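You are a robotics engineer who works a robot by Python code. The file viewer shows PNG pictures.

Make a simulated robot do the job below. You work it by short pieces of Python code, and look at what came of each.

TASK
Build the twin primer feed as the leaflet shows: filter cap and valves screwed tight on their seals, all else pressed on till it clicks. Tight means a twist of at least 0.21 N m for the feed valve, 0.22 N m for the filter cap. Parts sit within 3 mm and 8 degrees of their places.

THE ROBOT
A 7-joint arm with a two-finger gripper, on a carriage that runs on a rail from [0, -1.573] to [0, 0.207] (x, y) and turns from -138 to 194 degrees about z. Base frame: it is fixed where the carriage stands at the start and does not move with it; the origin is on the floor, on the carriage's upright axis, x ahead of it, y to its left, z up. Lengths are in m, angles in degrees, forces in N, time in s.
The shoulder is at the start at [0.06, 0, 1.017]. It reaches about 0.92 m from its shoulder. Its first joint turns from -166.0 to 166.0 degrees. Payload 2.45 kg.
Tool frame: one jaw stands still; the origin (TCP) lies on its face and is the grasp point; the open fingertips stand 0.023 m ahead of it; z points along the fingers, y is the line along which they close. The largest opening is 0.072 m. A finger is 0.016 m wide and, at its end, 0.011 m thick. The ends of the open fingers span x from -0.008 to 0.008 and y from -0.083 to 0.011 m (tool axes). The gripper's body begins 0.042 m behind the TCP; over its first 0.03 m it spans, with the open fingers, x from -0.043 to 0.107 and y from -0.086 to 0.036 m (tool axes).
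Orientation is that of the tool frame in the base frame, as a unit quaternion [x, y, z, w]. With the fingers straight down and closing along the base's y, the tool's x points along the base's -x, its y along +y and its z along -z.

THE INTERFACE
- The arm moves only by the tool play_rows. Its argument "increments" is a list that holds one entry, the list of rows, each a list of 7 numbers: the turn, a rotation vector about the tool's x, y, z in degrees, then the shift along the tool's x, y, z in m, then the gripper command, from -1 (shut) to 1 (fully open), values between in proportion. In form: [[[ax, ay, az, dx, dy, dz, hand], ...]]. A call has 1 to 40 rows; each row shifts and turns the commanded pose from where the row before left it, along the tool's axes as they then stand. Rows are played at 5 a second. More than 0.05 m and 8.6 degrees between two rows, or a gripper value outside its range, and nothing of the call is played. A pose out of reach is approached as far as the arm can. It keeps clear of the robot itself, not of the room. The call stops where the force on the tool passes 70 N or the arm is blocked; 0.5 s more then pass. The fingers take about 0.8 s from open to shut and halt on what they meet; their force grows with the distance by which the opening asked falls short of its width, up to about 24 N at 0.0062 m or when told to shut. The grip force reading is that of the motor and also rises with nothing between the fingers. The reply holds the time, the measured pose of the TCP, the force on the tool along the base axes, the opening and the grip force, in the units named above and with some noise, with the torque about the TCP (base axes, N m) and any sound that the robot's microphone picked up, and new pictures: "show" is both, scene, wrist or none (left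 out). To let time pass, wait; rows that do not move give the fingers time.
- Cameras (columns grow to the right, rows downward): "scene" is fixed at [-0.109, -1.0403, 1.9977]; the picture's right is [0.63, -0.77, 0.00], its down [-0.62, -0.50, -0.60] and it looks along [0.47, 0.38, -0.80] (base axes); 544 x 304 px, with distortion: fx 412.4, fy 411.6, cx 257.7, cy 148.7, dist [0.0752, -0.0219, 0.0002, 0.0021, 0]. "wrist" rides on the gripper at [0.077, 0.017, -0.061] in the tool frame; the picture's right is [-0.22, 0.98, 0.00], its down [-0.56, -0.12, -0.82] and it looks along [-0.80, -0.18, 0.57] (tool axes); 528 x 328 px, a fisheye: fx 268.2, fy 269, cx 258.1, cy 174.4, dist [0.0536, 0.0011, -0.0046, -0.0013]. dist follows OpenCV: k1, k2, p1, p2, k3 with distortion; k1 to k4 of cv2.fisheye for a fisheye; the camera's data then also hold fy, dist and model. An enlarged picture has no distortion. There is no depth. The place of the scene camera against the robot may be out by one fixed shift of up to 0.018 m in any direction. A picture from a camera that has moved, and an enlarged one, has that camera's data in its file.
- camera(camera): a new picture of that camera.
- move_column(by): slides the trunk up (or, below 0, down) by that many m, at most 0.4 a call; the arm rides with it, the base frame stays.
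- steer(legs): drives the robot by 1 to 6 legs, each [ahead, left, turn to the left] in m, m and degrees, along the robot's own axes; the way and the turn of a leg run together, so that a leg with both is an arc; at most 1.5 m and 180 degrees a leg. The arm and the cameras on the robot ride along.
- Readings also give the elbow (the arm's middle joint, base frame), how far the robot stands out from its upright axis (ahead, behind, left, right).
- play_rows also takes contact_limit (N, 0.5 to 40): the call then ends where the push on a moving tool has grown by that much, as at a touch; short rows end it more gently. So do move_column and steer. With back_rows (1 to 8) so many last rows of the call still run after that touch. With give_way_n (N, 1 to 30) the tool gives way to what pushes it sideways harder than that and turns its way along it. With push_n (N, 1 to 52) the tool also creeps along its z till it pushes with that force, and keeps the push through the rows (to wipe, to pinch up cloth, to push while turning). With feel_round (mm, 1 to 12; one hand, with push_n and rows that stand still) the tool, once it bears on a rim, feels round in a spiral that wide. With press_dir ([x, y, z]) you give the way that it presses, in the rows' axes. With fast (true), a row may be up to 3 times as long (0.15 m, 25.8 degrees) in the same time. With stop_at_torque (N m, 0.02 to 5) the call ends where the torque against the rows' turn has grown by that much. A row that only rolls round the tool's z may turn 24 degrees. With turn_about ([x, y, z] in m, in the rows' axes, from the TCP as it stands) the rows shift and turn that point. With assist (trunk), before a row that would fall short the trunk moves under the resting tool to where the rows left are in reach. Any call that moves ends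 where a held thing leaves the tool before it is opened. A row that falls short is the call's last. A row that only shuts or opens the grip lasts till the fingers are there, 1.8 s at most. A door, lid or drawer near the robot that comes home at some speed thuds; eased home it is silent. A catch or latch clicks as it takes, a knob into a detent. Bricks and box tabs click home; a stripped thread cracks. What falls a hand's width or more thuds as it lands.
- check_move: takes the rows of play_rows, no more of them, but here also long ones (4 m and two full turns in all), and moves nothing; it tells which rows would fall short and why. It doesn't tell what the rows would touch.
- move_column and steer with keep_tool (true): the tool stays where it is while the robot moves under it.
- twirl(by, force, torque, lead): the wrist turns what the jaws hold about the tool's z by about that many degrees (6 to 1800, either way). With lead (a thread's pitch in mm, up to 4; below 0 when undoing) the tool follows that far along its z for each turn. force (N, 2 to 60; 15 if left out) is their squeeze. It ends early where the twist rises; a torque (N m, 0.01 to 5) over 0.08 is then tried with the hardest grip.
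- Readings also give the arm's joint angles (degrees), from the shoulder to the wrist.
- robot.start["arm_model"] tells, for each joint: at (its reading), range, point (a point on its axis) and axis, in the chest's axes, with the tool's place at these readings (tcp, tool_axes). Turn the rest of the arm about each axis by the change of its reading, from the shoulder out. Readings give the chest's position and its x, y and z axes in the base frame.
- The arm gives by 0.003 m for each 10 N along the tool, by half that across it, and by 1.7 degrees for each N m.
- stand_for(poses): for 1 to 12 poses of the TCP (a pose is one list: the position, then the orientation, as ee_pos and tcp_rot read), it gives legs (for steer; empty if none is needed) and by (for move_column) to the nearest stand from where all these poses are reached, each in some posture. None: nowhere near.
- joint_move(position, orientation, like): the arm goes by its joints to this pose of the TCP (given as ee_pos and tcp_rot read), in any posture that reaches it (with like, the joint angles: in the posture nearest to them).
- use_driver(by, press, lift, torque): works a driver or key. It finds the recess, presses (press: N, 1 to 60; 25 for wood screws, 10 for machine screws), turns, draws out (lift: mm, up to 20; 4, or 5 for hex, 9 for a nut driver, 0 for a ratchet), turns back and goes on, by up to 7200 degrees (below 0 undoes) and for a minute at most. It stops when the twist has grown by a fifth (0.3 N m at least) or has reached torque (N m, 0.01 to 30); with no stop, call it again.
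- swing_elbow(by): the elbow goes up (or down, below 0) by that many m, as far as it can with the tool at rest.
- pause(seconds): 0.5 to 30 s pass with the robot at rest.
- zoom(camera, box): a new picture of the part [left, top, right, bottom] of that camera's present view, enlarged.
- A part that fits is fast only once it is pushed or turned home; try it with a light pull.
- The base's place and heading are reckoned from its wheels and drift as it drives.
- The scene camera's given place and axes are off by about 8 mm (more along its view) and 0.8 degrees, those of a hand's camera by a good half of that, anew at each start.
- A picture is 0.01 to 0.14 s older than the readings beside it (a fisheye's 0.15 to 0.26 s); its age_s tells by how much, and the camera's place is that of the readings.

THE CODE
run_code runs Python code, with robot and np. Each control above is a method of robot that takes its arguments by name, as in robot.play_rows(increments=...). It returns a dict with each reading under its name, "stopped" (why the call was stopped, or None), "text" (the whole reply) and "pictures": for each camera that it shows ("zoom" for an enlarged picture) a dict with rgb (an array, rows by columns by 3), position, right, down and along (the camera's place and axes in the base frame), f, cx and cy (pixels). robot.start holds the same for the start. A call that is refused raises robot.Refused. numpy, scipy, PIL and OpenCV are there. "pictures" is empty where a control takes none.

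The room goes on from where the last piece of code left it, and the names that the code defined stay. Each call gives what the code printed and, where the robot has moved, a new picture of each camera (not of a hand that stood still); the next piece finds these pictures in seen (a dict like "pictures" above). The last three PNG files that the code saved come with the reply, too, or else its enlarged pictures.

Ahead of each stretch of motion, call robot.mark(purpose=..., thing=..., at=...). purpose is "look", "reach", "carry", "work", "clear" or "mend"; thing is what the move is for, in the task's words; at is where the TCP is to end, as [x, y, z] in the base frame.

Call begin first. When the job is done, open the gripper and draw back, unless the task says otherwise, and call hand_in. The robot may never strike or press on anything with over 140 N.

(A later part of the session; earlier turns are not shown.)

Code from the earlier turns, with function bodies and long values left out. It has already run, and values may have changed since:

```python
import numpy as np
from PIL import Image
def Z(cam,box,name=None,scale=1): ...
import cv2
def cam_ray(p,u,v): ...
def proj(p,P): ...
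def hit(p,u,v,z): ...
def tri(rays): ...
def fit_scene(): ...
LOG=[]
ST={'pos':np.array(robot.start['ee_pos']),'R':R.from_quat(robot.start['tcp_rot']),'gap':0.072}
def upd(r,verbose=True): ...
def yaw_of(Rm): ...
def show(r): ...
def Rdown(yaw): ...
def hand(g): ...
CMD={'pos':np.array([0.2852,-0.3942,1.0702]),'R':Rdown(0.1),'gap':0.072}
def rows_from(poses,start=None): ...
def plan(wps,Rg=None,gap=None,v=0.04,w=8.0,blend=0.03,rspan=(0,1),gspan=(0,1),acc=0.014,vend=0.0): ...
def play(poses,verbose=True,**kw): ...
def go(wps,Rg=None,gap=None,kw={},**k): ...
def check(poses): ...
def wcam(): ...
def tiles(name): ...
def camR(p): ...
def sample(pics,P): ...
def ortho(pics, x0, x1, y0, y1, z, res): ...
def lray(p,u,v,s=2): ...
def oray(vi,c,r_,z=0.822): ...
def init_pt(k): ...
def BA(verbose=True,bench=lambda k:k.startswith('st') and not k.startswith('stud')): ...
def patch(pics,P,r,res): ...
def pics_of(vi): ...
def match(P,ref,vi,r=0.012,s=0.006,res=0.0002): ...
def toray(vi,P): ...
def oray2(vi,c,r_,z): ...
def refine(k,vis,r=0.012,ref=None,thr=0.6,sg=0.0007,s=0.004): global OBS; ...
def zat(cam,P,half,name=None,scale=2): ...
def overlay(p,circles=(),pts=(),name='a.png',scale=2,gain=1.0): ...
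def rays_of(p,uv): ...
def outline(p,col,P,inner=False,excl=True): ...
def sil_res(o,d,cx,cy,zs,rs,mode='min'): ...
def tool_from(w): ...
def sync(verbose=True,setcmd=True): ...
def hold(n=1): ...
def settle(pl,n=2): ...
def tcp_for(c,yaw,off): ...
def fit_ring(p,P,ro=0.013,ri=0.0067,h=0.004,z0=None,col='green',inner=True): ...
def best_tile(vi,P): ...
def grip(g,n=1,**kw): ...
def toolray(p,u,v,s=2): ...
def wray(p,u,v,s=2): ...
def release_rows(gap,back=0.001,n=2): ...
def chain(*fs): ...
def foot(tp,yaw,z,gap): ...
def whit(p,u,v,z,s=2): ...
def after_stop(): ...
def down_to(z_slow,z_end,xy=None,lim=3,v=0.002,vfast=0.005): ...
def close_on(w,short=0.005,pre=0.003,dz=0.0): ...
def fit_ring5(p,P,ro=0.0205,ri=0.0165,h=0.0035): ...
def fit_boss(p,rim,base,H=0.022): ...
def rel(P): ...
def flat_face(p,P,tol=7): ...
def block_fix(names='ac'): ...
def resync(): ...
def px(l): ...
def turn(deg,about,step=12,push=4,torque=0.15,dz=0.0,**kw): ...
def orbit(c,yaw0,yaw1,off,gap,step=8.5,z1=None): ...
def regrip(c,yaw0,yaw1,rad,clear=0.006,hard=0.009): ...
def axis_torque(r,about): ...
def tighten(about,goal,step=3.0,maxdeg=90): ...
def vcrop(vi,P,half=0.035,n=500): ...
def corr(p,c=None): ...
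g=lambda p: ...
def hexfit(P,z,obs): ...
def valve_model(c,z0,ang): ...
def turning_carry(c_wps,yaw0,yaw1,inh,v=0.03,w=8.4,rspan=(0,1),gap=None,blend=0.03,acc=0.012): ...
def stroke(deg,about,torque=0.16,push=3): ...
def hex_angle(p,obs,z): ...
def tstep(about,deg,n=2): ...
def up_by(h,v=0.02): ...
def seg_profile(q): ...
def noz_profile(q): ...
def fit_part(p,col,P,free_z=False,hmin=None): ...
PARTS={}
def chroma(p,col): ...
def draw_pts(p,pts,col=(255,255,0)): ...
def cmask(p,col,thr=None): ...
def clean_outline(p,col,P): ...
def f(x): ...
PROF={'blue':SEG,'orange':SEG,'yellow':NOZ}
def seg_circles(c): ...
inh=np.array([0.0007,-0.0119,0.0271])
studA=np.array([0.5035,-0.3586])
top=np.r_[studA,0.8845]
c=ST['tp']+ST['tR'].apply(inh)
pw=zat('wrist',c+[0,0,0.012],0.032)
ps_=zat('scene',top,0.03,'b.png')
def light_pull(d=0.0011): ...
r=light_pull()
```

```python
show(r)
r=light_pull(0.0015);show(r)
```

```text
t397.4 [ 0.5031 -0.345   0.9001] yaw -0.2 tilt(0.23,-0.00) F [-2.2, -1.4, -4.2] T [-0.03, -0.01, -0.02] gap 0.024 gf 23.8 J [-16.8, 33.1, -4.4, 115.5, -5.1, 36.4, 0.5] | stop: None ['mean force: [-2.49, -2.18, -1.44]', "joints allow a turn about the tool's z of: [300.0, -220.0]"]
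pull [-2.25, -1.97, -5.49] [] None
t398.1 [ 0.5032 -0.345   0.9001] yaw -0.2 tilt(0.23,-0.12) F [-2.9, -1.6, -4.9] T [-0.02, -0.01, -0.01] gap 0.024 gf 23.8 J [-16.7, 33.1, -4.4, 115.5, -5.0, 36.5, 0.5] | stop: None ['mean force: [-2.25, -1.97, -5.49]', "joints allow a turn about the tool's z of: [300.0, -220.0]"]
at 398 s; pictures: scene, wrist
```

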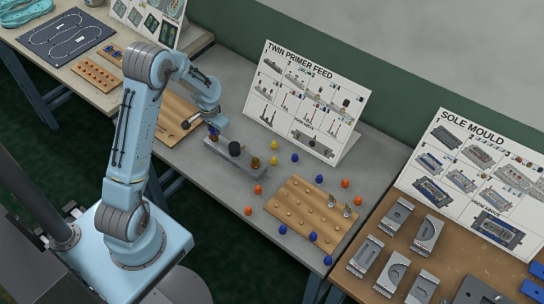

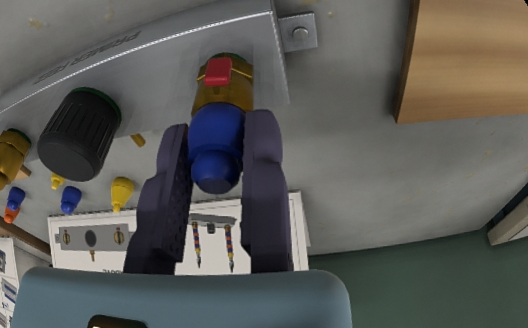

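```python
def leave_and_hover(name,thing,yaw=0,clear_z=None,gap=0.038,hover=0.075,via=None,low=0.16):
    col,P=PARTS[name];off=np.array([0,-0.0155,0])
    robot.mark(purpose='clear',thing=ST.get('thing','segment'),at=[*CMD['pos'][:2],CMD['pos'][2]+0.04])
    r=play(release_rows(gap,back=0.002),verbose=False)
    robot.mark(purpose='reach',thing=thing,at=tcp_for([*P[:2],P[2]+0.028],yaw,0.015).tolist())
    c=CMD['pos']+CMD['R'].apply(off);zc=max(c[2]+0.052,clear_z or 0)
    w=[[c[0],c[1],zc]]+(via or [])+[[*P[:2],min(zc,P[2]+low)],[*P[:2],P[2]+hover]]
    y0=yaw_of(CMD['R'])
    pl=settle(turning_carry(w,y0,yaw,off,rspan=(0.15,0.85),v=0.04,blend=0.025),3)
    r=play(pl,verbose=False);show(r);sync(setcmd=False);ST['thing']=thing;return r
def locate(name,img='a.png'):
    col,P=PARTS[name];b=rel(P);pw=zat('wrist',b+[0,0,0.016],0.026)
    if col=='orange': pw['thr']=0.09
    x,e,n=fit_part(pw,col,b);Pt=x-(b-P);print(name,'at',Pt,'vs scene mm',np.round((Pt-P)[:2]*1000,1),'res %.5f'%e,n)
    overlay(pw,seg_circles(x) if col!='yellow' else [(x[0],x[1],x[2]+0.0306,0.0067),(x[0],x[1],x[2]+0.0105,0.013)],name=img,scale=1);return Pt,e
ST['thing']='blue segment'
r=leave_and_hover('or1','orange segment',yaw=-35)
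Pt,e=locate('or1')
ps_=zat('scene',[*studA,0.88],0.04);overlay(ps_,seg_circles([*studA,0.873]),name='b.png')
```

```text
t402.5 [ 0.4532 -0.594   0.8741] yaw -35.0 tilt(-0.03,-0.11) F [0.4, -1.0, 0.4] T [0.02, 0.02, -0.03] gap 0.0379 gf 0.1 J [11.2, 33.4, -11.1, 123.7, 8.1, 27.8, -6.3] | stop: None ['mean force: [-0.01, -0.31, 0.11]', "joints allow a turn about the tool's z of: [300.0, -230.0]"]
tool [ 0.4527 -0.5935  0.8757] minus cmd mm [-0.41 -0.63  0.65] rot err [-0.13 -0.13 -0.07] yaw -35.07
or1 at [ 0.4467 -0.6044  0.8   ] vs scene mm [2.5 1.1] res 0.00007 286
at 403 s; pictures: scene, wrist, a.png, b.png
```

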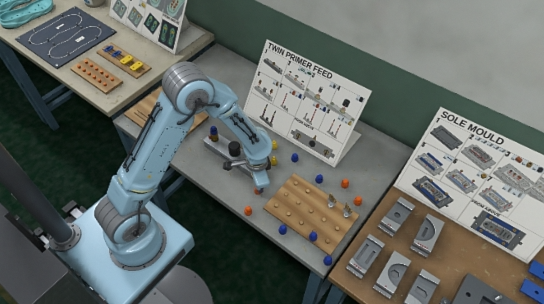

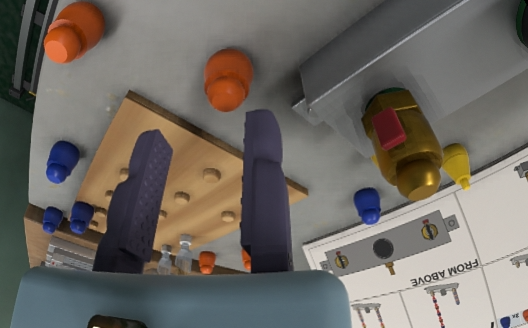

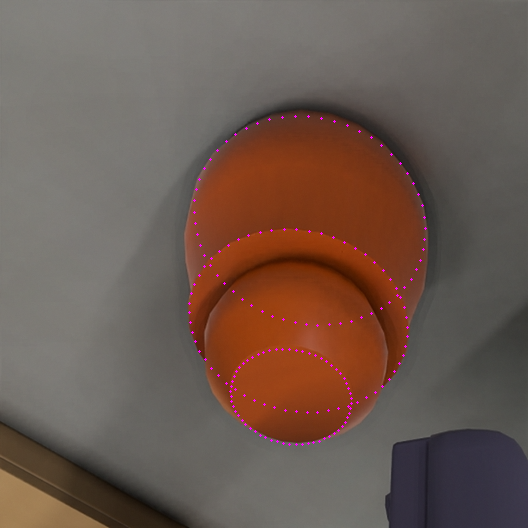

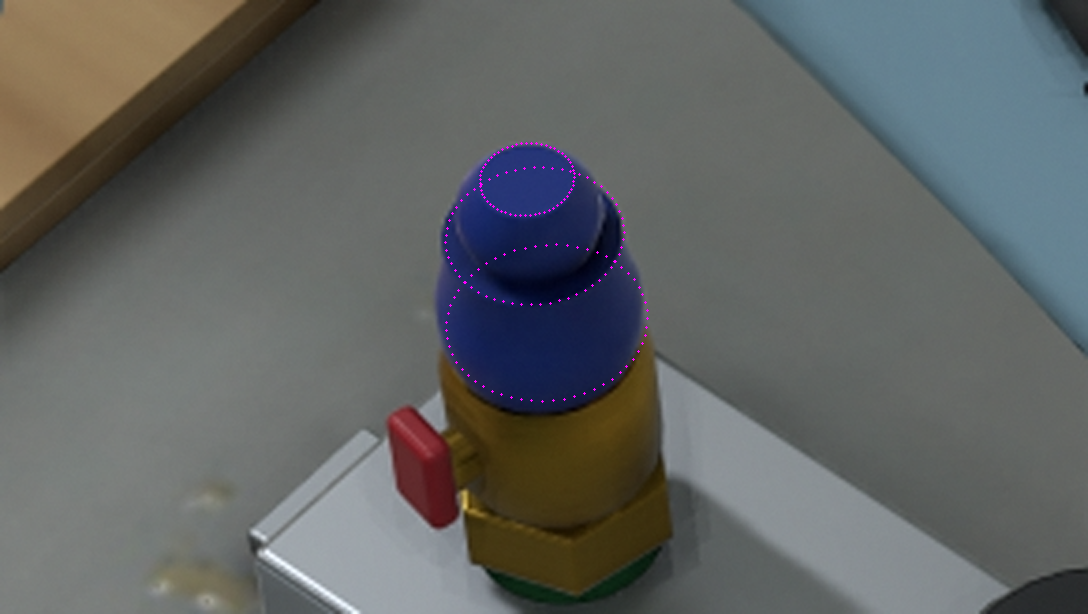

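```python
from scipy.ndimage import map_coordinates
def circle_find(p,c,circles,span=0.003,step=0.0001):
    """shift of a set of level circles (h, r, half arc toward the camera in degrees) that lies best on the picture's edges"""
    cc=corr(p);im=cv2.GaussianBlur(np.log(p['rgb'].astype(np.float32)+12),(0,0),1.0)
    gx=cv2.Sobel(im,cv2.CV_32F,1,0)/8;gy=cv2.Sobel(im,cv2.CV_32F,0,1)/8
    a0=np.arctan2(cc['position'][1]-c[1],cc['position'][0]-c[0]);P=[];N=[]
    for h,r_,arc in circles:
        t=a0+np.radians(np.linspace(-arc,arc,int(arc/180*72)));X=np.stack([c[0]+r_*np.cos(t),c[1]+r_*np.sin(t),c[2]+h+0*t],1)
        T=proj(cc,X+np.stack([-np.sin(t),np.cos(t),0*t],1)*1e-4)-proj(cc,X);T/=np.linalg.norm(T,axis=1)[:,None];P.append(X);N.append(np.stack([T[:,1],-T[:,0]],1))
    P=np.vstack(P);N=np.vstack(N);uv=proj(cc,P);Jx=(proj(cc,P+[1e-3,0,0])-uv)/1e-3;Jy=(proj(cc,P+[0,1e-3,0])-uv)/1e-3
    g=np.arange(-span,span+1e-9,step);DX,DY=np.meshgrid(g,g,indexing='ij')
    U=uv[None]+DX.reshape(-1,1,1)*Jx[None]+DY.reshape(-1,1,1)*Jy[None];S=0
    for k in range(3):
        co=[U[...,1].ravel(),U[...,0].ravel()]
        S=S+(map_coordinates(gx[...,k],co,order=1).reshape(U.shape[:2])*N[:,0]+map_coordinates(gy[...,k],co,order=1).reshape(U.shape[:2])*N[:,1])**2
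    S=np.sqrt(np.minimum(np.sqrt(S),0.08)).mean(1);i=S.argmax()
    return np.array([c[0]+DX.ravel()[i],c[1]+DY.ravel()[i],c[2]]),float(S[i]/np.median(S))
SEGC=[(0.0328,0.006,180),(0.0217,0.0114,75)]
def avg_tool(): return (ST['tp']+ST['pos'])/2
def pick(name,Pt,yaw,tip=0.028,img='a.png'):
    col=PARTS[name][0];err=avg_tool()-CMD['pos']
    tg=tcp_for([*Pt[:2],Pt[2]+tip],yaw,0.0150)-err*0.7
    r=go([[*tg[:2],tg[2]+0.036],tg],Rdown(yaw),v=0.012,acc=0.005,rspan=(0,0.3),kw=dict(verbose=False))
    assert not r['stopped'],r['text']
    p=CMD['pos'].copy();r=play([(p,CMD['R'],0.029),(p,CMD['R'],0.012),(p,CMD['R'],0.012),(p,CMD['R'],0.012)]);sync(False,False)
    assert 0.022<r['finger_gap']<0.029
    return measure_inhand(col,avg_tool()[2]-Pt[2],img)
def measure_inhand(col,zin,img='a.png'):
    inh=np.array([0,-0.012,zin]);c=ST['tp']+ST['tR'].apply(inh)
    pw=zat('wrist',c+[0,0,0.018],0.024)
    Q,sc=circle_find(pw,c,SEGC if col!='yellow' else NOZC);inh=ST['tR'].inv().apply(Q-ST['tp']);print('in hand',inh,'score %.2f'%sc)
    overlay(pw,[(Q[0],Q[1],Q[2]+h,r_) for h,r_,_ in (SEGC if col!='yellow' else NOZC)],name=img,scale=1,gain=1.4);return inh
def carry_over(Pt,axis,ztop,inh,yaw0,thing,yaw1=0,clear_z=0.0,via=None):
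    zc=max(ztop+0.033,clear_z)
    robot.mark(purpose='carry',thing=thing,at=tcp_for([*axis,ztop-0.0115+inh[2]],yaw1,0.012).tolist())
    pl=settle(turning_carry([[*Pt[:2],min(zc,Pt[2]+0.13)]]+(via or [])+[[*axis,zc],[*axis,ztop+0.021]],yaw0,yaw1,inh,v=0.04,rspan=(0.15,0.85),blend=0.025),3)
    r=play(pl,verbose=False);show(r);assert not r['stopped'];sync(False,False)
def line_up(axis,ztop,inh,col,on_valve=False,img='b.png'):
    inh2=measure_inhand(col,inh[2],None)
    if np.linalg.norm(inh2-inh)>0.001: print('in-hand place changed',inh2-inh)
    c=ST['tp']+ST['tR'].apply(inh2);b=rel([*axis,ztop-0.0328])
    pw=zat('wrist',b+[0,0,0.036],0.03)
    C=[(0.0328,0.006,180),(0.0217,0.0117,75)] if on_valve else SEGC
    Q,sc=circle_find(pw,b,C,span=0.004);d=(Q-c)[:2]
    print('ball (true frame)',Q-(b-[*axis,ztop-0.0328]),'score %.2f'%sc,'move mm',np.round(d*1000,1),'by readings',np.round((axis-(avg_tool()+ST['tR'].apply(inh2))[:2])*1000,1))
    overlay(pw,[(Q[0],Q[1],Q[2]+h,r_) for h,r_,_ in C]+[(c[0],c[1],c[2]+0.004,0.013)],name=img,scale=1,gain=1.3)
    return d,inh2
inh=pick('or1',Pt,-35)
ZA=0.873+0.0328
carry_over(Pt,studA,ZA,inh,-35,'orange segment',clear_z=0.92)
d,inh=line_up(studA,ZA,inh,'orange')
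```

```text
t405.5 [ 0.455  -0.5917  0.8276] yaw -35.0 tilt(-0.03,-0.11) F [0.2, -0.3, -0.5] T [-0.01, 0.03, -0.02] gap 0.0257 gf 24.1 J [13.4, 39.8, -8.0, 123.6, 11.9, 20.4, -5.9] | stop: None ['mean force: [0.02, 0.12, 0.26]', "joints allow a turn about the tool's z of: [300.0, -230.0]"]
in hand [ 0.0013 -0.0124  0.0277] score 1.67
t408.6 [ 0.505  -0.3481  0.9538] yaw -0.2 tilt(0.00,0.34) F [0.1, 1.3, -0.5] T [0.02, -0.01, 0.01] gap 0.0257 gf 23.5 J [-15.7, 27.3, -3.4, 113.3, -9.1, 45.8, -1.2] | stop: None ['mean force: [0.21, -0.25, -0.22]', "joints allow a turn about the tool's z of: [300.0, -210.0]"]
in hand [ 0.0013 -0.0125  0.0277] score 1.62
ball (true frame) [ 0.504  -0.3587  0.873 ] score 1.86 move mm [0.7 1.4] by readings [0.2 1.5]
at 409 s; pictures: scene, wrist, a.png, b.png
```

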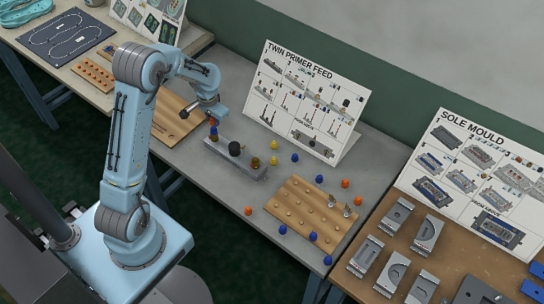

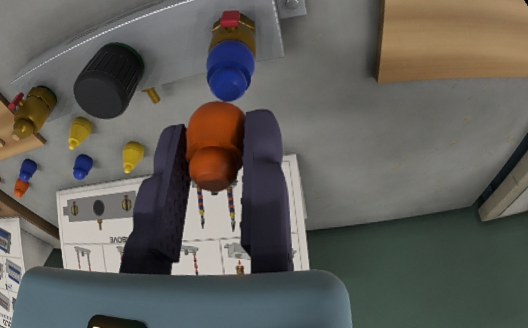

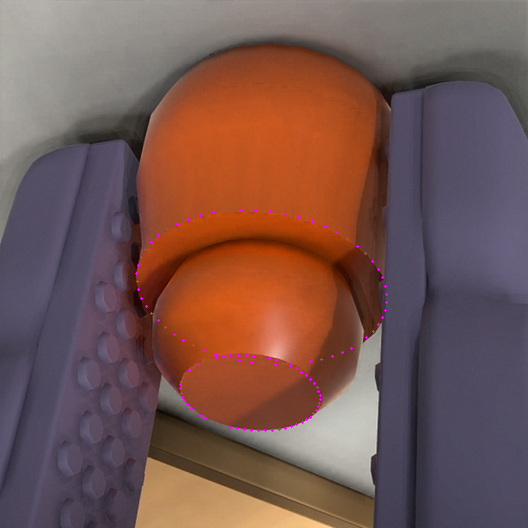

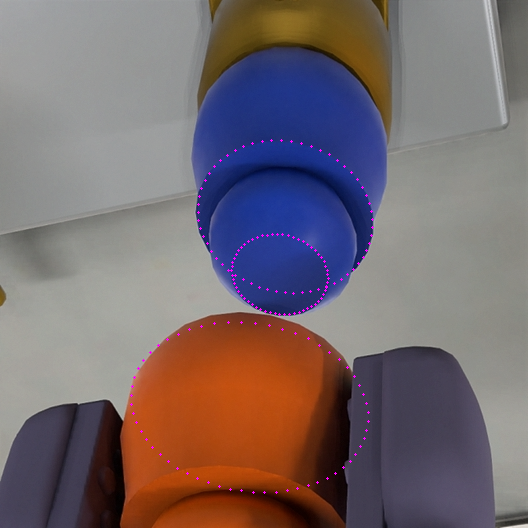

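```python
def heard(r): return [l for l in r['text'].split('\n') if 'heard' in l]
def press_on(ztop,inh,d,thing,lim=18,touch=0.004,seat=0.0115):
    xy=CMD['pos'][:2]+d;off=CMD['pos'][2]-avg_tool()[2]
    robot.mark(purpose='work',thing=thing,at=[*xy,ztop-seat+inh[2]])
    zc=ztop-touch+inh[2]+off
    r=down_to(zc+0.004,zc-0.004,xy,lim=3)
    b=CMD['pos'][2]-inh[2]-ztop;print('first touch: bottom is %.1f mm from the ball top'%(b*1000),r['stopped'])
    if b>-0.002 and r['stopped']: print('touched too high');return None
    r=play(plan([[*xy,ztop-seat+inh[2]-0.009]],v=0.0015,acc=0.0015,vend=1),contact_limit=lim);after_stop()
    print('pressed: bottom is %.1f mm from the ball top'%((CMD['pos'][2]-inh[2]-ztop)*1000),heard(r));return r
for l in LOG[-14:]: print(l['time_s'],l['ee_pos'],l['wrist_force'],l['finger_gap'],l['stopped'])
r=press_on(ZA,inh,d,'orange segment')
```

```text
386.9 [0.425, -0.4608, 0.827] [0.8, 0.6, -1.2] 0.0383 None
388.0 [0.4251, -0.4609, 0.827] [0.1, 0.1, 0.0] 0.0247 None
388.5 [0.425, -0.4609, 0.827] [0.3, 0.3, 0.5] 0.0247 None
391.2 [0.5036, -0.3474, 0.9316] [-0.1, 0.3, -0.1] 0.0247 None
393.5 [0.5024, -0.3453, 0.9079] [-0.7, -1.1, -1.7] 0.0247 stopped in row 9: the force on the tool changed by as much as was asked; the commanded pose now lies on the row's line, as far along as the tool got
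396.2 [0.5031, -0.345, 0.9001] [-2.0, -1.4, -0.4] 0.024 stopped in row 11: the force on the tool changed by as much as was asked; the commanded pose now lies on the row's line, as far along as the tool got
396.8 [0.5031, -0.345, 0.9001] [-3.1, -1.7, -1.0] 0.024 None
397.4 [0.5031, -0.345, 0.9001] [-2.2, -1.4, -4.2] 0.024 None
398.1 [0.5032, -0.345, 0.9001] [-2.9, -1.6, -4.9] 0.024 None
399.5 [0.5052, -0.343, 0.9027] [0.8, 0.0, -0.2] 0.0379 None
402.5 [0.4532, -0.594, 0.8741] [0.4, -1.0, 0.4] 0.0379 None
404.2 [0.455, -0.5917, 0.8277] [-0.2, 0.1, -0.5] 0.0379 None
405.5 [0.455, -0.5917, 0.8276] [0.2, -0.3, -0.5] 0.0257 None
408.6 [0.505, -0.3481, 0.9538] [0.1, 1.3, -0.5] 0.0257 None
t410.8 [ 0.5041 -0.3463  0.9315] yaw -0.2 tilt(0.00,0.34) F [-0.1, -0.8, -1.1] T [0.04, 0.01, -0.01] gap 0.0257 gf 24.3 J [-15.7, 29.9, -3.1, 114.1, -7.7, 41.9, -0.2] | stop: stopped in row 8: the force on the tool changed by as much as was asked; the commanded pose now lies on the row's line, as far along as the tool got ["joints allow a turn about the tool's z of: [300.0, -210.0]", "stopped in row 8: the force on the tool changed by as much as was asked; the commanded pose now lies on the row's line, as far along as the tool got"]
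first touch: bottom is -2.1 mm from the ball top stopped in row 8: the force on the tool changed by as much as was asked; the commanded pose now lies on the row's line, as far along as the tool got
t413.7 [ 0.5045 -0.344   0.9192] yaw -0.2 tilt(0.46,-0.12) F [-0.4, 0.0, 15.9] T [-0.24, 0.03, -0.07] gap 0.0257 gf 23.7 J [-16.3, 31.2, -3.6, 114.5, -7.5, 39.6, 1.1] | stop: None ["joints allow a turn about the tool's z of: [300.0, -220.0]"]
pressed: bottom is -14.0 mm from the ball top []
at 414 s; pictures: scene, wrist
```

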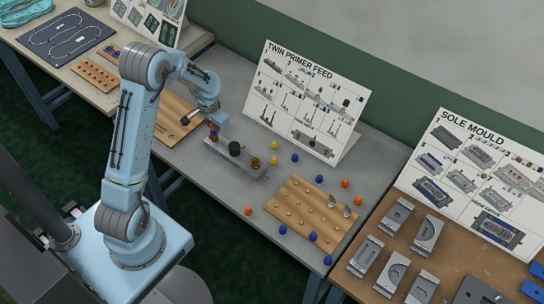

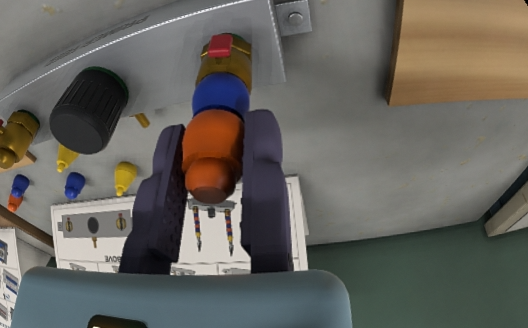

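```python
CMD['pos'][2]=ZA-0.0115+inh[2]-0.009
print(r['text'])
sync(True,False)
b=rel([*studA[:2],0.873]) if 'studA' in globals() else None
pw=zat('wrist',np.array([0.5035,-0.3586,0.90]),0.035)
cs=[(b[0],b[1],0.873+0.0215+h,r_) for h,r_ in [(0.0328,0.006),(0.0217,0.0114),(0.0,0.012)]]
overlay(pw,cs,name='a.png',scale=1,gain=1.5)
zat('scene',[0.5035,-0.3586,0.90],0.06,'b.png',1)
```

```text
time_s: 413.7
ee_pos: [0.5045, -0.344, 0.9192]
tcp_rot: [0.002, 1.0, -0.001, 0.004]
wrist_force: [-0.4, 0.0, 15.9]
torque: [-0.24, 0.03, -0.07]
finger_gap: 0.0257
grasp_force: 23.7
joint angles: [-16.3, 31.2, -3.6, 114.5, -7.5, 39.6, 1.1]
elbow: [0.2925, -0.3856, 1.3469]
joints allow a turn about the tool's z of: [300.0, -220.0]
trunk travel left (down, up): [-0.502, 0.088]
robot x, y, heading: [-0.003, -0.4519, 0.0]
stands out: [0.561, 0.228, 0.87, 1.331]
chest position: [0.0003, -0.4532, 1.0199]
chest axes: [[1.0, 0.0023, 0.0007], [-0.0023, 1.0, 0.0001], [-0.0007, -0.0001, 1.0]]
tool [ 0.505  -0.3435  0.9198] minus cmd mm [-0.42  1.27  6.76] rot err [-0.36 -0.28 -0.18] yaw -0.18
at 414 s; pictures: a.png, b.png
```

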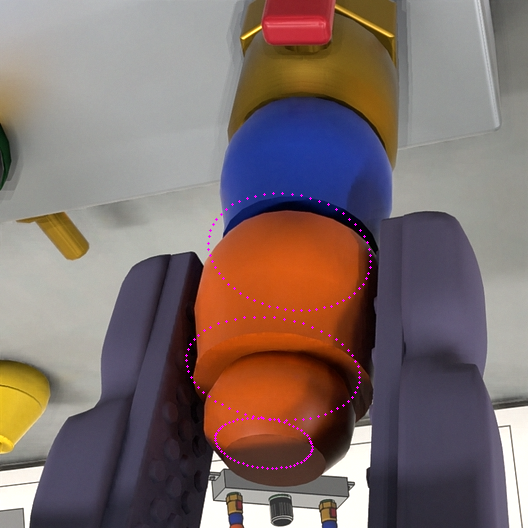

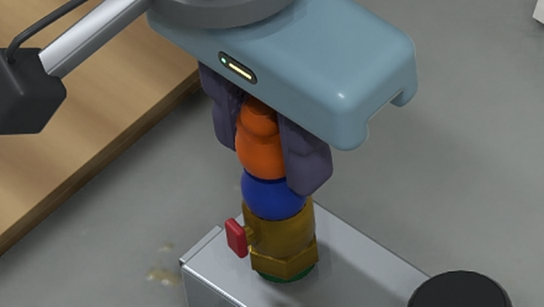

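```python
def slide_scan(col,inh,rng=(-0.010,0.003),img='a.png'):
    C=SEGC if col!='yellow' else NOZC
    c0=ST['tp']+ST['tR'].apply(inh);pw=zat('wrist',c0+[0,0,0.022],0.028);out=[]
    for dz in np.arange(rng[0],rng[1],0.001):
        c=ST['tp']+ST['tR'].apply(inh+[0,0,dz]);Q,sc=circle_find(pw,c,C,span=0.006,step=0.0002)
        out.append((dz,*(ST['tR'].inv().apply(Q-ST['tp'])[:2]),Q[2],sc))
    return np.array(out),pw
o,pw=slide_scan('orange',inh);print(np.round(o,4))
ps=zat('scene',[0.5035,-0.3586,0.90],0.035)
cs=[(0.5035,-0.3586,z,r_) for z,r_ in [(0.873,0.012),(0.8947,0.0114),(0.8945+0.0217,0.0114),(0.8945+0.0328,0.006)]]
overlay(ps,cs,name='b.png',scale=2,gain=1.5);
```

```text
[[-0.01    0.0055 -0.0141  0.9021  1.3038]
 [-0.009   0.0059 -0.0109  0.9011  1.2976]
 [-0.008   0.0061 -0.0107  0.9001  1.4492]
 [-0.007   0.0045 -0.0115  0.8991  1.5237]
 [-0.006   0.0027 -0.0123  0.8981  1.6433]
 [-0.005   0.0013 -0.0129  0.8971  1.6805]
 [-0.004  -0.0019 -0.0167  0.8961  1.5712]
 [-0.003  -0.0031 -0.0171  0.8951  1.5673]
 [-0.002  -0.0045 -0.0153  0.8941  1.5379]
 [-0.001  -0.0047 -0.0181  0.8931  1.2889]
 [-0.      0.0031 -0.0165  0.8921  1.2404]
 [ 0.001   0.0011 -0.0173  0.8911  1.2258]
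 [ 0.002  -0.0027 -0.0081  0.8901  1.2018]]
at 414 s; pictures: b.png
```

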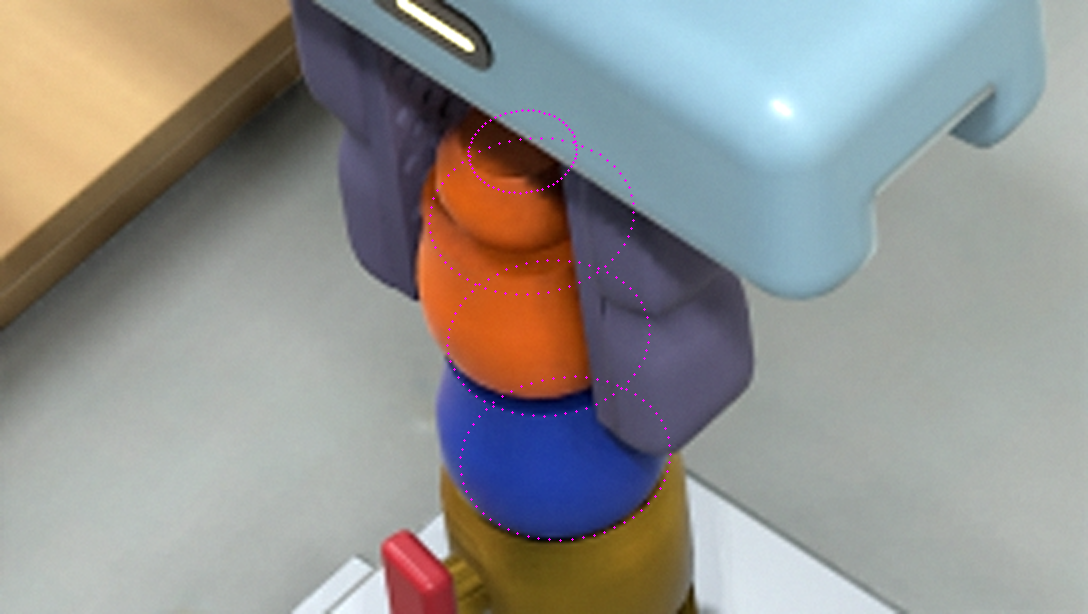

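```python
robot.mark(purpose='mend',thing='orange segment',at=[0.5045,-0.3475,0.944])
p=CMD['pos'].copy()
r=play([(np.array([p[0],p[1],0.9165]),CMD['R'],0.012)]+[(np.array([p[0],p[1],0.9195]),CMD['R'],0.012)]*3)
sync(True,False)
o,pw=slide_scan('orange',inh,(-0.008,-0.001));print(np.round(o,4))
overlay(pw,[],name='a.png',scale=1,gain=1.5);
print(PROF['orange'],PROF['blue'])
```

```text
t414.6 [ 0.5045 -0.3442  0.9193] yaw -0.2 tilt(0.23,-0.00) F [-0.2, -0.1, 0.4] T [-0.03, -0.05, 0.0] gap 0.0257 gf 23.7 J [-15.9, 31.1, -3.3, 114.6, -7.3, 39.7, 0.7] | stop: None ['mean force: [-0.11, 0.3, -0.42]', "joints allow a turn about the tool's z of: [300.0, -220.0]"]
tool [ 0.5057 -0.3458  0.9201] minus cmd mm [ 0.2  -0.97  0.6 ] rot err [-0.19 -0.33 -0.27] yaw -0.27
[[-0.008   0.0047 -0.0115  0.9004  1.54  ]
 [-0.007   0.0029 -0.0121  0.8994  1.6537]
 [-0.006   0.0013 -0.0129  0.8984  1.6894]
 [-0.005  -0.0013 -0.0137  0.8974  1.49  ]
 [-0.004  -0.0029 -0.0169  0.8964  1.5659]
 [-0.003  -0.0045 -0.0149  0.8954  1.5283]
 [-0.002  -0.0047 -0.0179  0.8944  1.3215]]
(array([0.    , 0.0005, 0.001 , 0.0016, 0.0021, 0.0026, 0.0031, 0.0036, 0.0041, 0.0047, 0.0052, 0.0057, 0.0062, 0.0067, 0.0072, 0.0078, 0.0083,
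       0.0088, 0.0093, 0.0098, 0.0103, 0.0109, 0.0114, 0.0119, 0.0124, 0.0129, 0.0134, 0.014 , 0.0145, 0.015 , 0.0155, 0.016 , 0.0165, 0.0171,
       0.0176, 0.0181, 0.0186, 0.0191, 0.0196, 0.0202, 0.0207, 0.0212, 0.0217, 0.0227, 0.0232, 0.0236, 0.0241, 0.0245, 0.025 , 0.0254, 0.0259,
       0.0263, 0.0268, 0.0272, 0.0277, 0.0281, 0.0286, 0.029 , 0.0295, 0.0299, 0.0303, 0.0308, 0.0312, 0.0317, 0.0321, 0.0326, 0.033 ]), array([0.0115, 0.0118, 0.012 , 0.0123, 0.0125, 0.0127, 0.0128, 0.0129, 0.0131, 0.0132, 0.0132, 0.0132, 0.0132, 0.0133, 0.0133, 0.0132, 0.0132,
       0.0132, 0.0132, 0.0132, 0.0131, 0.013 , 0.0129, 0.0128, 0.0127, 0.0126, 0.0124, 0.0123, 0.0122, 0.0121, 0.012 , 0.0119, 0.0118, 0.0118,
       0.0117, 0.0116, 0.0115, 0.0115, 0.0115, 0.0115, 0.0115, 0.0116, 0.0116, 0.0092, 0.0094, 0.0094, 0.0095, 0.0096, 0.0096, 0.0096, 0.0096,
       0.0095, 0.0095, 0.0094, 0.0093, 0.0092, 0.009 , 0.0089, 0.0087, 0.0084, 0.0082, 0.0079, 0.0075, 0.0072, 0.0067, 0.0063, 0.0057])) (array([0.    , 0.0005, 0.001 , 0.0016, 0.0021, 0.0026, 0.0031, 0.0036, 0.0041, 0.0047, 0.0052, 0.0057, 0.0062, 0.0067, 0.0072, 0.0078, 0.0083,
       0.0088, 0.0093, 0.0098, 0.0103, 0.0109, 0.0114, 0.0119, 0.0124, 0.0129, 0.0134, 0.014 , 0.0145, 0.015 , 0.0155, 0.016 , 0.0165, 0.0171,
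       0.0176, 0.0181, 0.0186, 0.0191, 0.0196, 0.0202, 0.0207, 0.0212, 0.0217, 0.0227, 0.0232, 0.0236, 0.0241, 0.0245, 0.025 , 0.0254, 0.0259,
       0.0263, 0.0268, 0.0272, 0.0277, 0.0281, 0.0286, 0.029 , 0.0295, 0.0299, 0.0303, 0.0308, 0.0312, 0.0317, 0.0321, 0.0326, 0.033 ]), array([0.0115, 0.0118, 0.012 , 0.0123, 0.0125, 0.0127, 0.0128, 0.0129, 0.0131, 0.0132, 0.0132, 0.0132, 0.0132, 0.0133, 0.0133, 0.0132, 0.0132,
       0.0132, 0.0132, 0.0132, 0.0131, 0.013 , 0.0129, 0.0128, 0.0127, 0.0126, 0.0124, 0.0123, 0.0122, 0.0121, 0.012 , 0.0119, 0.0118, 0.0118,
       0.0117, 0.0116, 0.0115, 0.0115, 0.0115, 0.0115, 0.0115, 0.0116, 0.0116, 0.0092, 0.0094, 0.0094, 0.0095, 0.0096, 0.0096, 0.0096, 0.0096,
       0.0095, 0.0095, 0.0094, 0.0093, 0.0092, 0.009 , 0.0089, 0.0087, 0.0084, 0.0082, 0.0079, 0.0075, 0.0072, 0.0067, 0.0063, 0.0057]))
at 415 s; pictures: scene, wrist, a.png
```

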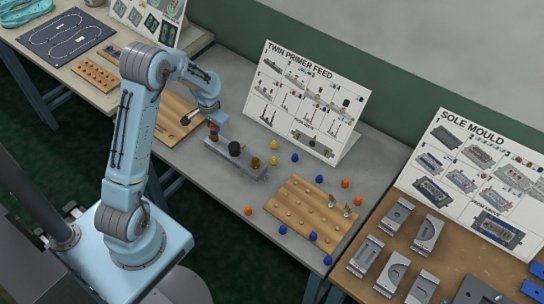

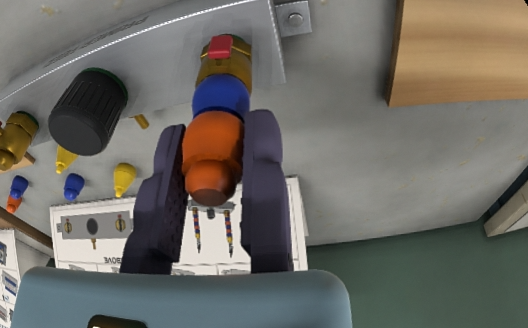

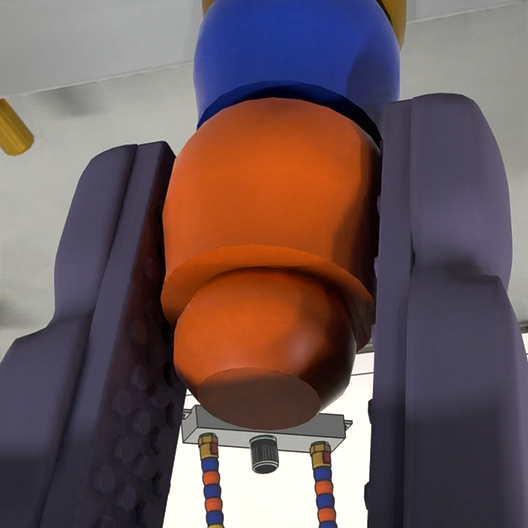

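```python
p=CMD['pos'].copy();zsh=0.8982+0.0217;zt=zsh+0.0237+0.0008
pl=release_rows(0.032,back=0.0015)
r=play(pl,verbose=False)
pl=plan([[p[0]-0.0008,p[1]+0.0015,zt+0.0003],[p[0]-0.0008,p[1]-0.0026,zt]],v=0.008,acc=0.004,blend=0.002,gap=0.027,gspan=(0.8,1))
r=play(settle(pl,2));sync(True,False)
pw=zat('wrist',[0.5035,-0.3586,0.918],0.026);overlay(pw,seg_circles(rel([0.5035,-0.3586,0.8982])),name='a.png',scale=1,gain=1.5)
zat('scene',[0.5035,-0.3586,0.915],0.035,'b.png',2);
```

```text
t417.0 [ 0.5051 -0.3469  0.945 ] yaw -0.3 tilt(0.34,0.11) F [-0.3, 0.3, -0.5] T [-0.02, 0.0, 0.01] gap 0.0272 gf 0.0 J [-15.8, 28.3, -3.5, 113.7, -8.7, 43.9, -0.5] | stop: None ['mean force: [0.12, 0.14, -0.17]', "joints allow a turn about the tool's z of: [300.0, -210.0]"]
tool [ 0.5042 -0.3464  0.9453] minus cmd mm [-0.42  0.99  0.9 ] rot err [ 0.01 -0.37 -0.17] yaw -0.17
at 417 s; pictures: scene, wrist, a.png, b.png
```

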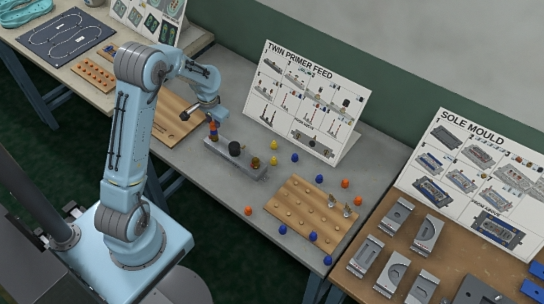

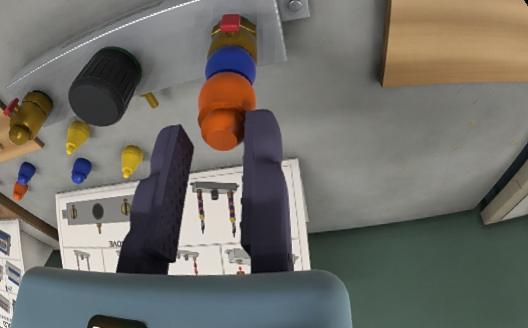

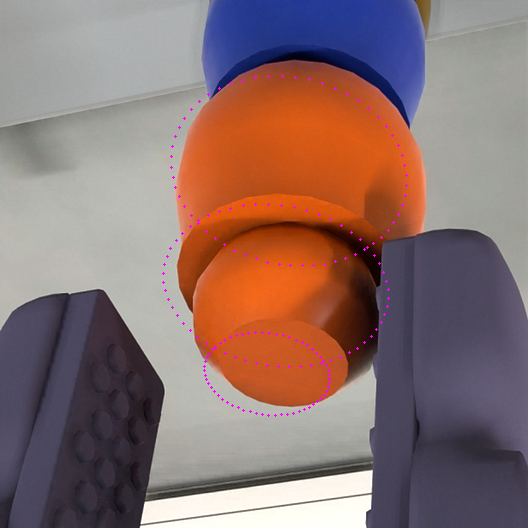

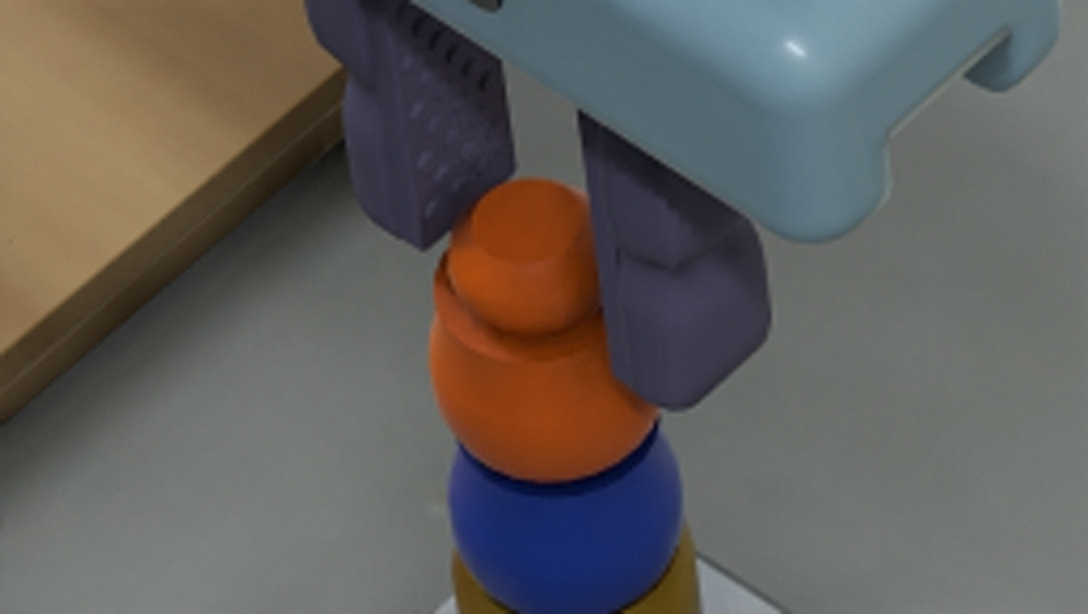

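```python
Q,sc=circle_find(pw,np.array([0.5035,-0.3586,0.8978]),SEGC,span=0.004);il=ST['tR'].inv().apply(Q-ST['tp']);print(Q,sc,il)
dy=il[1]+0.0094
p=CMD['pos']+CMD['R'].apply([0,dy,0]);print(dy)
robot.mark(purpose='work',thing='orange segment',at=[p[0],p[1],0.940])
r=play([(p,CMD['R'],0.022)]+[(p,CMD['R'],0.006)]*3)
if r['finger_gap']<0.021:
    r=play(plan([p-[0,0,0.018]],v=0.0015,acc=0.0015,vend=1),contact_limit=28)
    if r['stopped']: after_stop()
    print(heard(r))
```

```text
[ 0.5026 -0.3566  0.8978] 2.0507812365602804 [ 0.0019 -0.0102  0.0475]
-0.0007914725326269058
t418.4 [ 0.5045 -0.3498  0.9448] yaw -0.3 tilt(0.34,-0.12) F [-0.5, -1.9, -0.6] T [-0.06, -0.01, 0.0] gap 0.0172 gf 24.1 J [-15.8, 28.3, -3.6, 113.8, -8.9, 43.9, -0.5] | stop: None ['mean force: [-0.57, -2.49, 0.09]', "joints allow a turn about the tool's z of: [300.0, -210.0]"]
t421.5 [ 0.5056 -0.349   0.9399] yaw -0.3 tilt(0.23,-0.23) F [-1.9, -2.6, 3.5] T [-0.11, 0.1, -0.02] gap 0.0172 gf 24.3 J [-15.8, 29.0, -3.6, 113.9, -8.6, 43.1, -0.2] | stop: stopped in row 12: the force on the tool changed by as much as was asked; the commanded pose now lies on the row's line, as far along as the tool got ["joints allow a turn about the tool's z of: [300.0, -210.0]", 'heard: snap', "stopped in row 12: the force on the tool changed by as much as was asked; the commanded pose now lies on the row's line, as far along as the tool got"]
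['heard: snap']
at 422 s; pictures: scene, wrist
```

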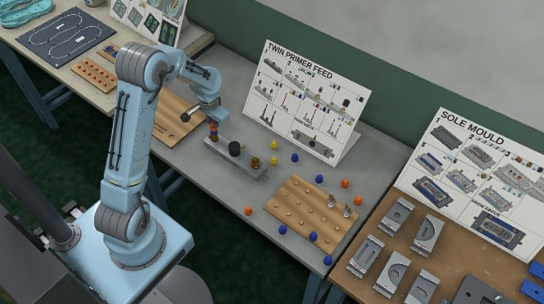

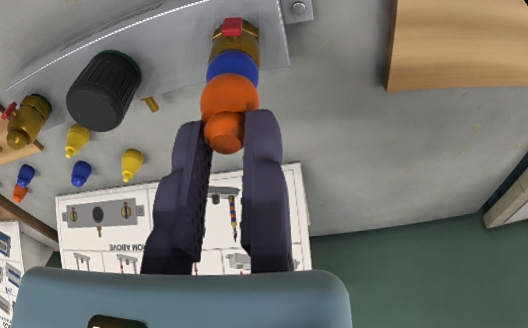

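```python
r=light_pull(0.0025);show(r);sync(True,False)
pw=zat('wrist',[0.5035,-0.3586,0.908],0.03);overlay(pw,seg_circles(rel([0.5030,-0.3575,0.8945])),name='a.png',scale=1,gain=1.5)
zat('scene',[0.5035,-0.3586,0.90],0.04,'b.png',2);
```

```text
pull [1.38, -2.2, 0.09] [] None
t422.2 [ 0.5054 -0.3491  0.94  ] yaw -0.3 tilt(0.34,-0.12) F [0.8, -1.7, 0.8] T [-0.03, -0.07, -0.01] gap 0.0172 gf 23.7 J [-15.7, 28.8, -3.6, 114.1, -8.5, 42.8, -0.2] | stop: None ['mean force: [1.38, -2.2, 0.09]', "joints allow a turn about the tool's z of: [300.0, -210.0]"]
tool [ 0.5042 -0.3487  0.9383] minus cmd mm [-0.49 -0.55 -3.97] rot err [-0.19 -0.42 -0.25] yaw -0.26
at 422 s; pictures: scene, wrist, a.png, b.png
```

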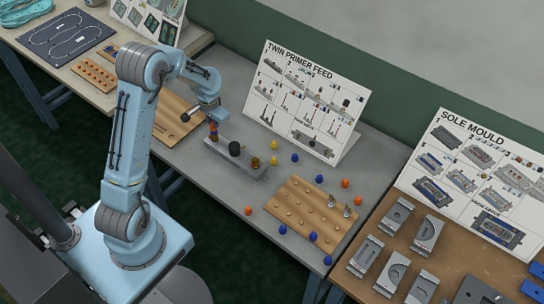

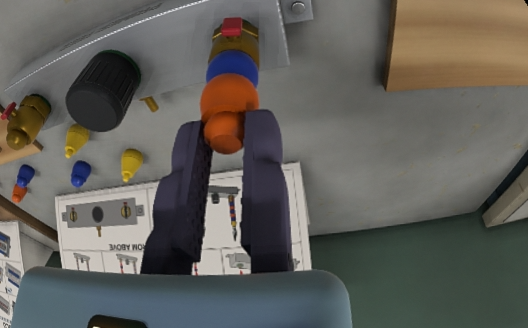

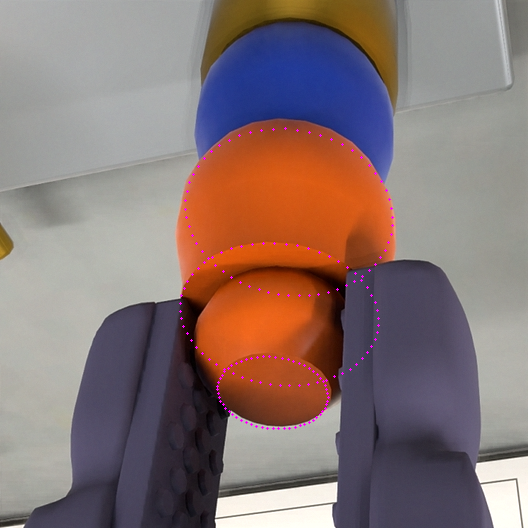

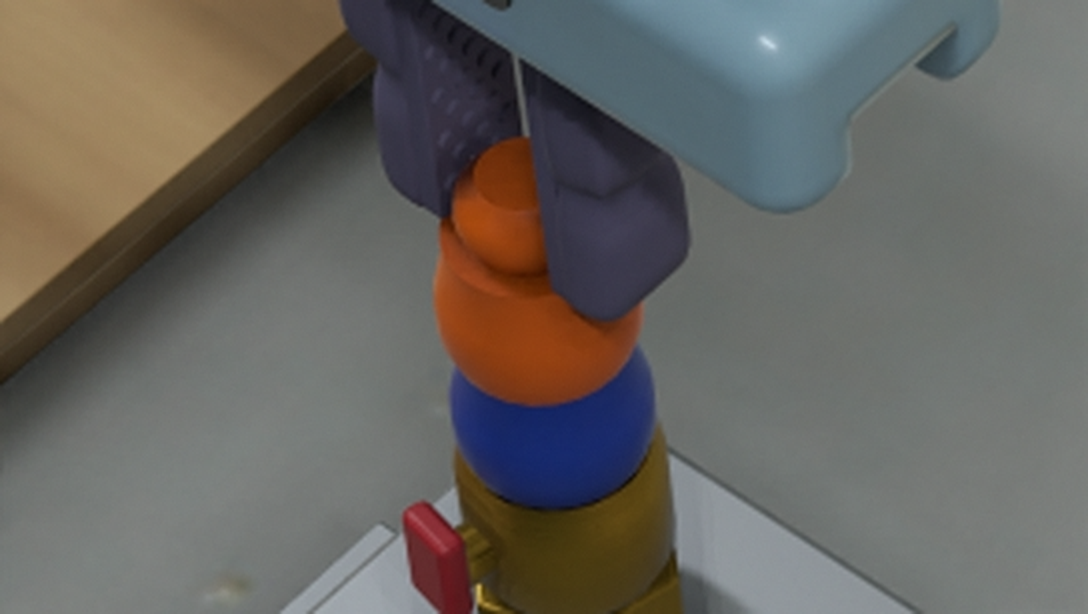

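```python
CMD['pos'][2]=0.9400
r=light_pull(0.0017);show(r)
def after_stop():
    """the commanded pose lies where the tool got to, along a vertical line"""
    p,_=tool_from(wcam());CMD['pos'][2]=(ST['pos'][2]+p[2])/2-max(ST['last']['wrist_force'][2],0)*0.0003-0.0004
def leave_and_hover(name,thing,yaw=0,clear_z=None,gap=0.032,hover=0.078,via=None,low=0.16,rise=0.035,off=0.0112,tip=0.0464):
    col,P=PARTS[name];o=np.array([0,-off,0])
    robot.mark(purpose='clear',thing=ST.get('thing','segment'),at=[*CMD['pos'][:2],CMD['pos'][2]+rise])
    r=play(release_rows(gap,back=0.002),verbose=False)
    robot.mark(purpose='reach',thing=thing,at=tcp_for([*P[:2],P[2]+tip],yaw,off).tolist())
    c=CMD['pos']+CMD['R'].apply(o);zc=max(c[2]+rise,clear_z or 0)
    w=[[c[0],c[1],zc]]+(via or [])+[[*P[:2],min(zc,P[2]+low)],[*P[:2],P[2]+hover]]
    y0=yaw_of(CMD['R'])
    pl=settle(turning_carry(w,y0,yaw,o,rspan=(0.15,0.85),v=0.04,blend=0.022),3)
    r=play(pl,verbose=False);show(r);sync(setcmd=False);ST['thing']=thing;return r
def pick(name,Pt,yaw,tip=0.0464,off=0.0106,img='a.png',wr=(0.015,0.021),pre=0.022):
    col=PARTS[name][0];err=avg_tool()-CMD['pos']
    tg=tcp_for([*Pt[:2],Pt[2]+tip],yaw,off)-err*0.7
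    r=go([[*tg[:2],tg[2]+0.016],tg],Rdown(yaw),v=0.010,acc=0.004,rspan=(0,0.3),blend=0.008,kw=dict(verbose=False))
    assert not r['stopped'],r['text']
    show(r)
    p=CMD['pos'].copy();r=play([(p,CMD['R'],pre)]+[(p,CMD['R'],0.006)]*3);sync(False,False)
    assert wr[0]<r['finger_gap']<wr[1]
    return measure_inhand(col,avg_tool()[2]-Pt[2],img)
def measure_inhand(col,zin,img='a.png'):
    inh=np.array([0,-0.009,zin]);c=ST['tp']+ST['tR'].apply(inh);C=SEGC if col!='yellow' else NOZC
    pw=zat('wrist',c+[0,0,0.018],0.024)
    Q,sc=circle_find(pw,c,C,span=0.004);inh=ST['tR'].inv().apply(Q-ST['tp']);print('in hand',inh,'score %.2f'%sc)
    overlay(pw,[(Q[0],Q[1],Q[2]+h,r_) for h,r_,_ in C]+[(Q[0],Q[1],Q[2],0.0115)],name=img,scale=1,gain=1.4);return inh
if r['mean force'][2]<-2.5:
    ZA=0.8945+0.0328
    leave_and_hover('blue2','blue segment',yaw=0)
    Pt,e=locate('blue2')
```

```text
pull [1.96, -2.08, -1.16] [] None
t422.9 [ 0.5053 -0.349   0.9401] yaw -0.3 tilt(0.34,-0.12) F [1.8, -1.1, -1.4] T [-0.03, -0.06, -0.02] gap 0.0172 gf 23.7 J [-15.7, 28.8, -3.5, 114.2, -8.4, 42.8, -0.2] | stop: None ['mean force: [1.96, -2.08, -1.16]', "joints allow a turn about the tool's z of: [300.0, -210.0]"]
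at 423 s; pictures: scene, wrist
```

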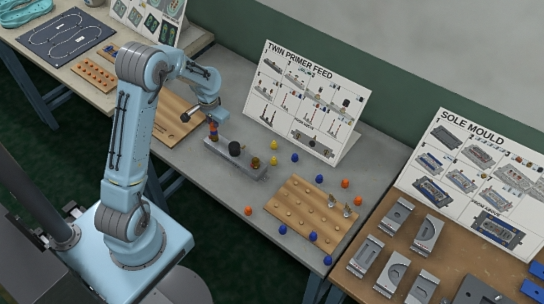

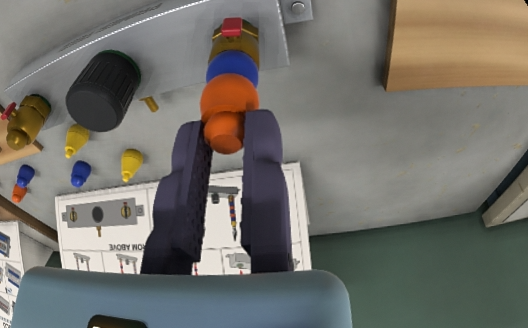

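```python
r=light_pull(0.002);show(r)
if r['mean force'][2]<-2.5:
    CMD['pos'][2]=r['ee_pos'][2]-r['mean force'][2]*0.0003+0.0005
    ZA=0.8945+0.0328
    leave_and_hover('blue2','blue segment',yaw=0)
    Pt,e=locate('blue2')
```

```text
pull [1.45, -1.3, -6.07] [] None
t423.6 [ 0.5036 -0.3482  0.941 ] yaw -0.1 tilt(0.23,0.11) F [-0.1, -0.9, -6.7] T [0.01, -0.03, 0.02] gap 0.0172 gf 24.0 J [-15.7, 28.6, -3.4, 114.2, -8.4, 43.0, -0.4] | stop: None ['mean force: [1.45, -1.3, -6.07]', "joints allow a turn about the tool's z of: [300.0, -210.0]"]
t428.8 [ 0.6305 -0.6144  0.8791] yaw -0.1 tilt(0.34,0.11) F [-0.1, -0.7, -0.3] T [0.02, 0.0, 0.03] gap 0.0318 gf 0.1 J [13.9, 48.8, -3.5, 84.9, -10.4, 53.8, -32.8] | stop: None ['mean force: [0.16, 0.08, -0.76]', "joints allow a turn about the tool's z of: [300.0, -170.0]"]
tool [ 0.6303 -0.6152  0.8797] minus cmd mm [-0.57 -1.3   1.67] rot err [ 0.04 -0.36 -0.31] yaw -0.31
blue2 at [ 0.632  -0.6239  0.8   ] vs scene mm [1.2 1.2] res 0.00007 284
at 429 s; pictures: scene, wrist, a.png
```

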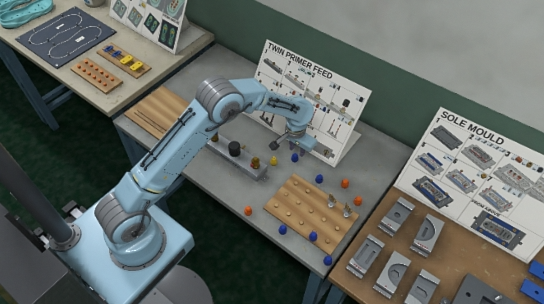

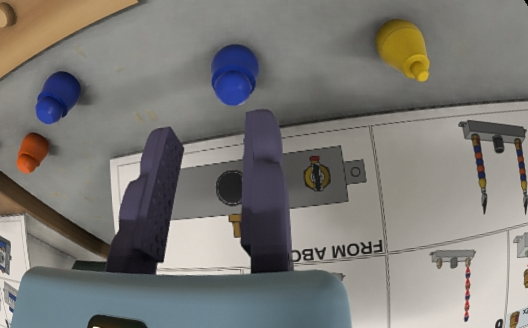

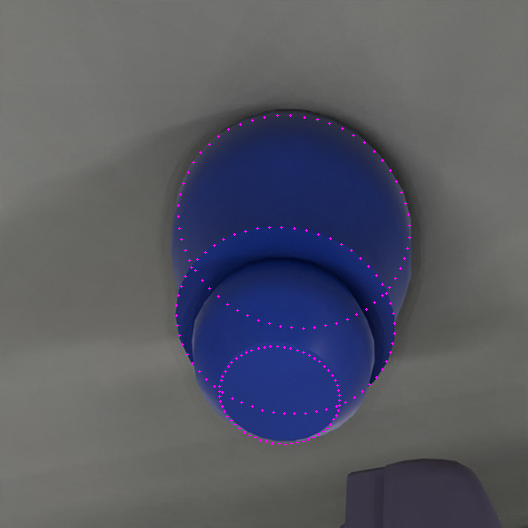

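```python
def rot180(p,name,s=2):
    Image.fromarray(p['rgb'][::-1,::-1]).resize((p['rgb'].shape[1]*s,p['rgb'].shape[0]*s),Image.LANCZOS).save(name)
rot180(Z('wrist',[440,110,528,225]),'a.png')
rot180(Z('wrist',[285,135,375,215]),'b.png')
rot180(Z('wrist',[400,225,528,328]),'c.png')
```

```text
at 429 s; pictures: a.png, b.png, c.png
```

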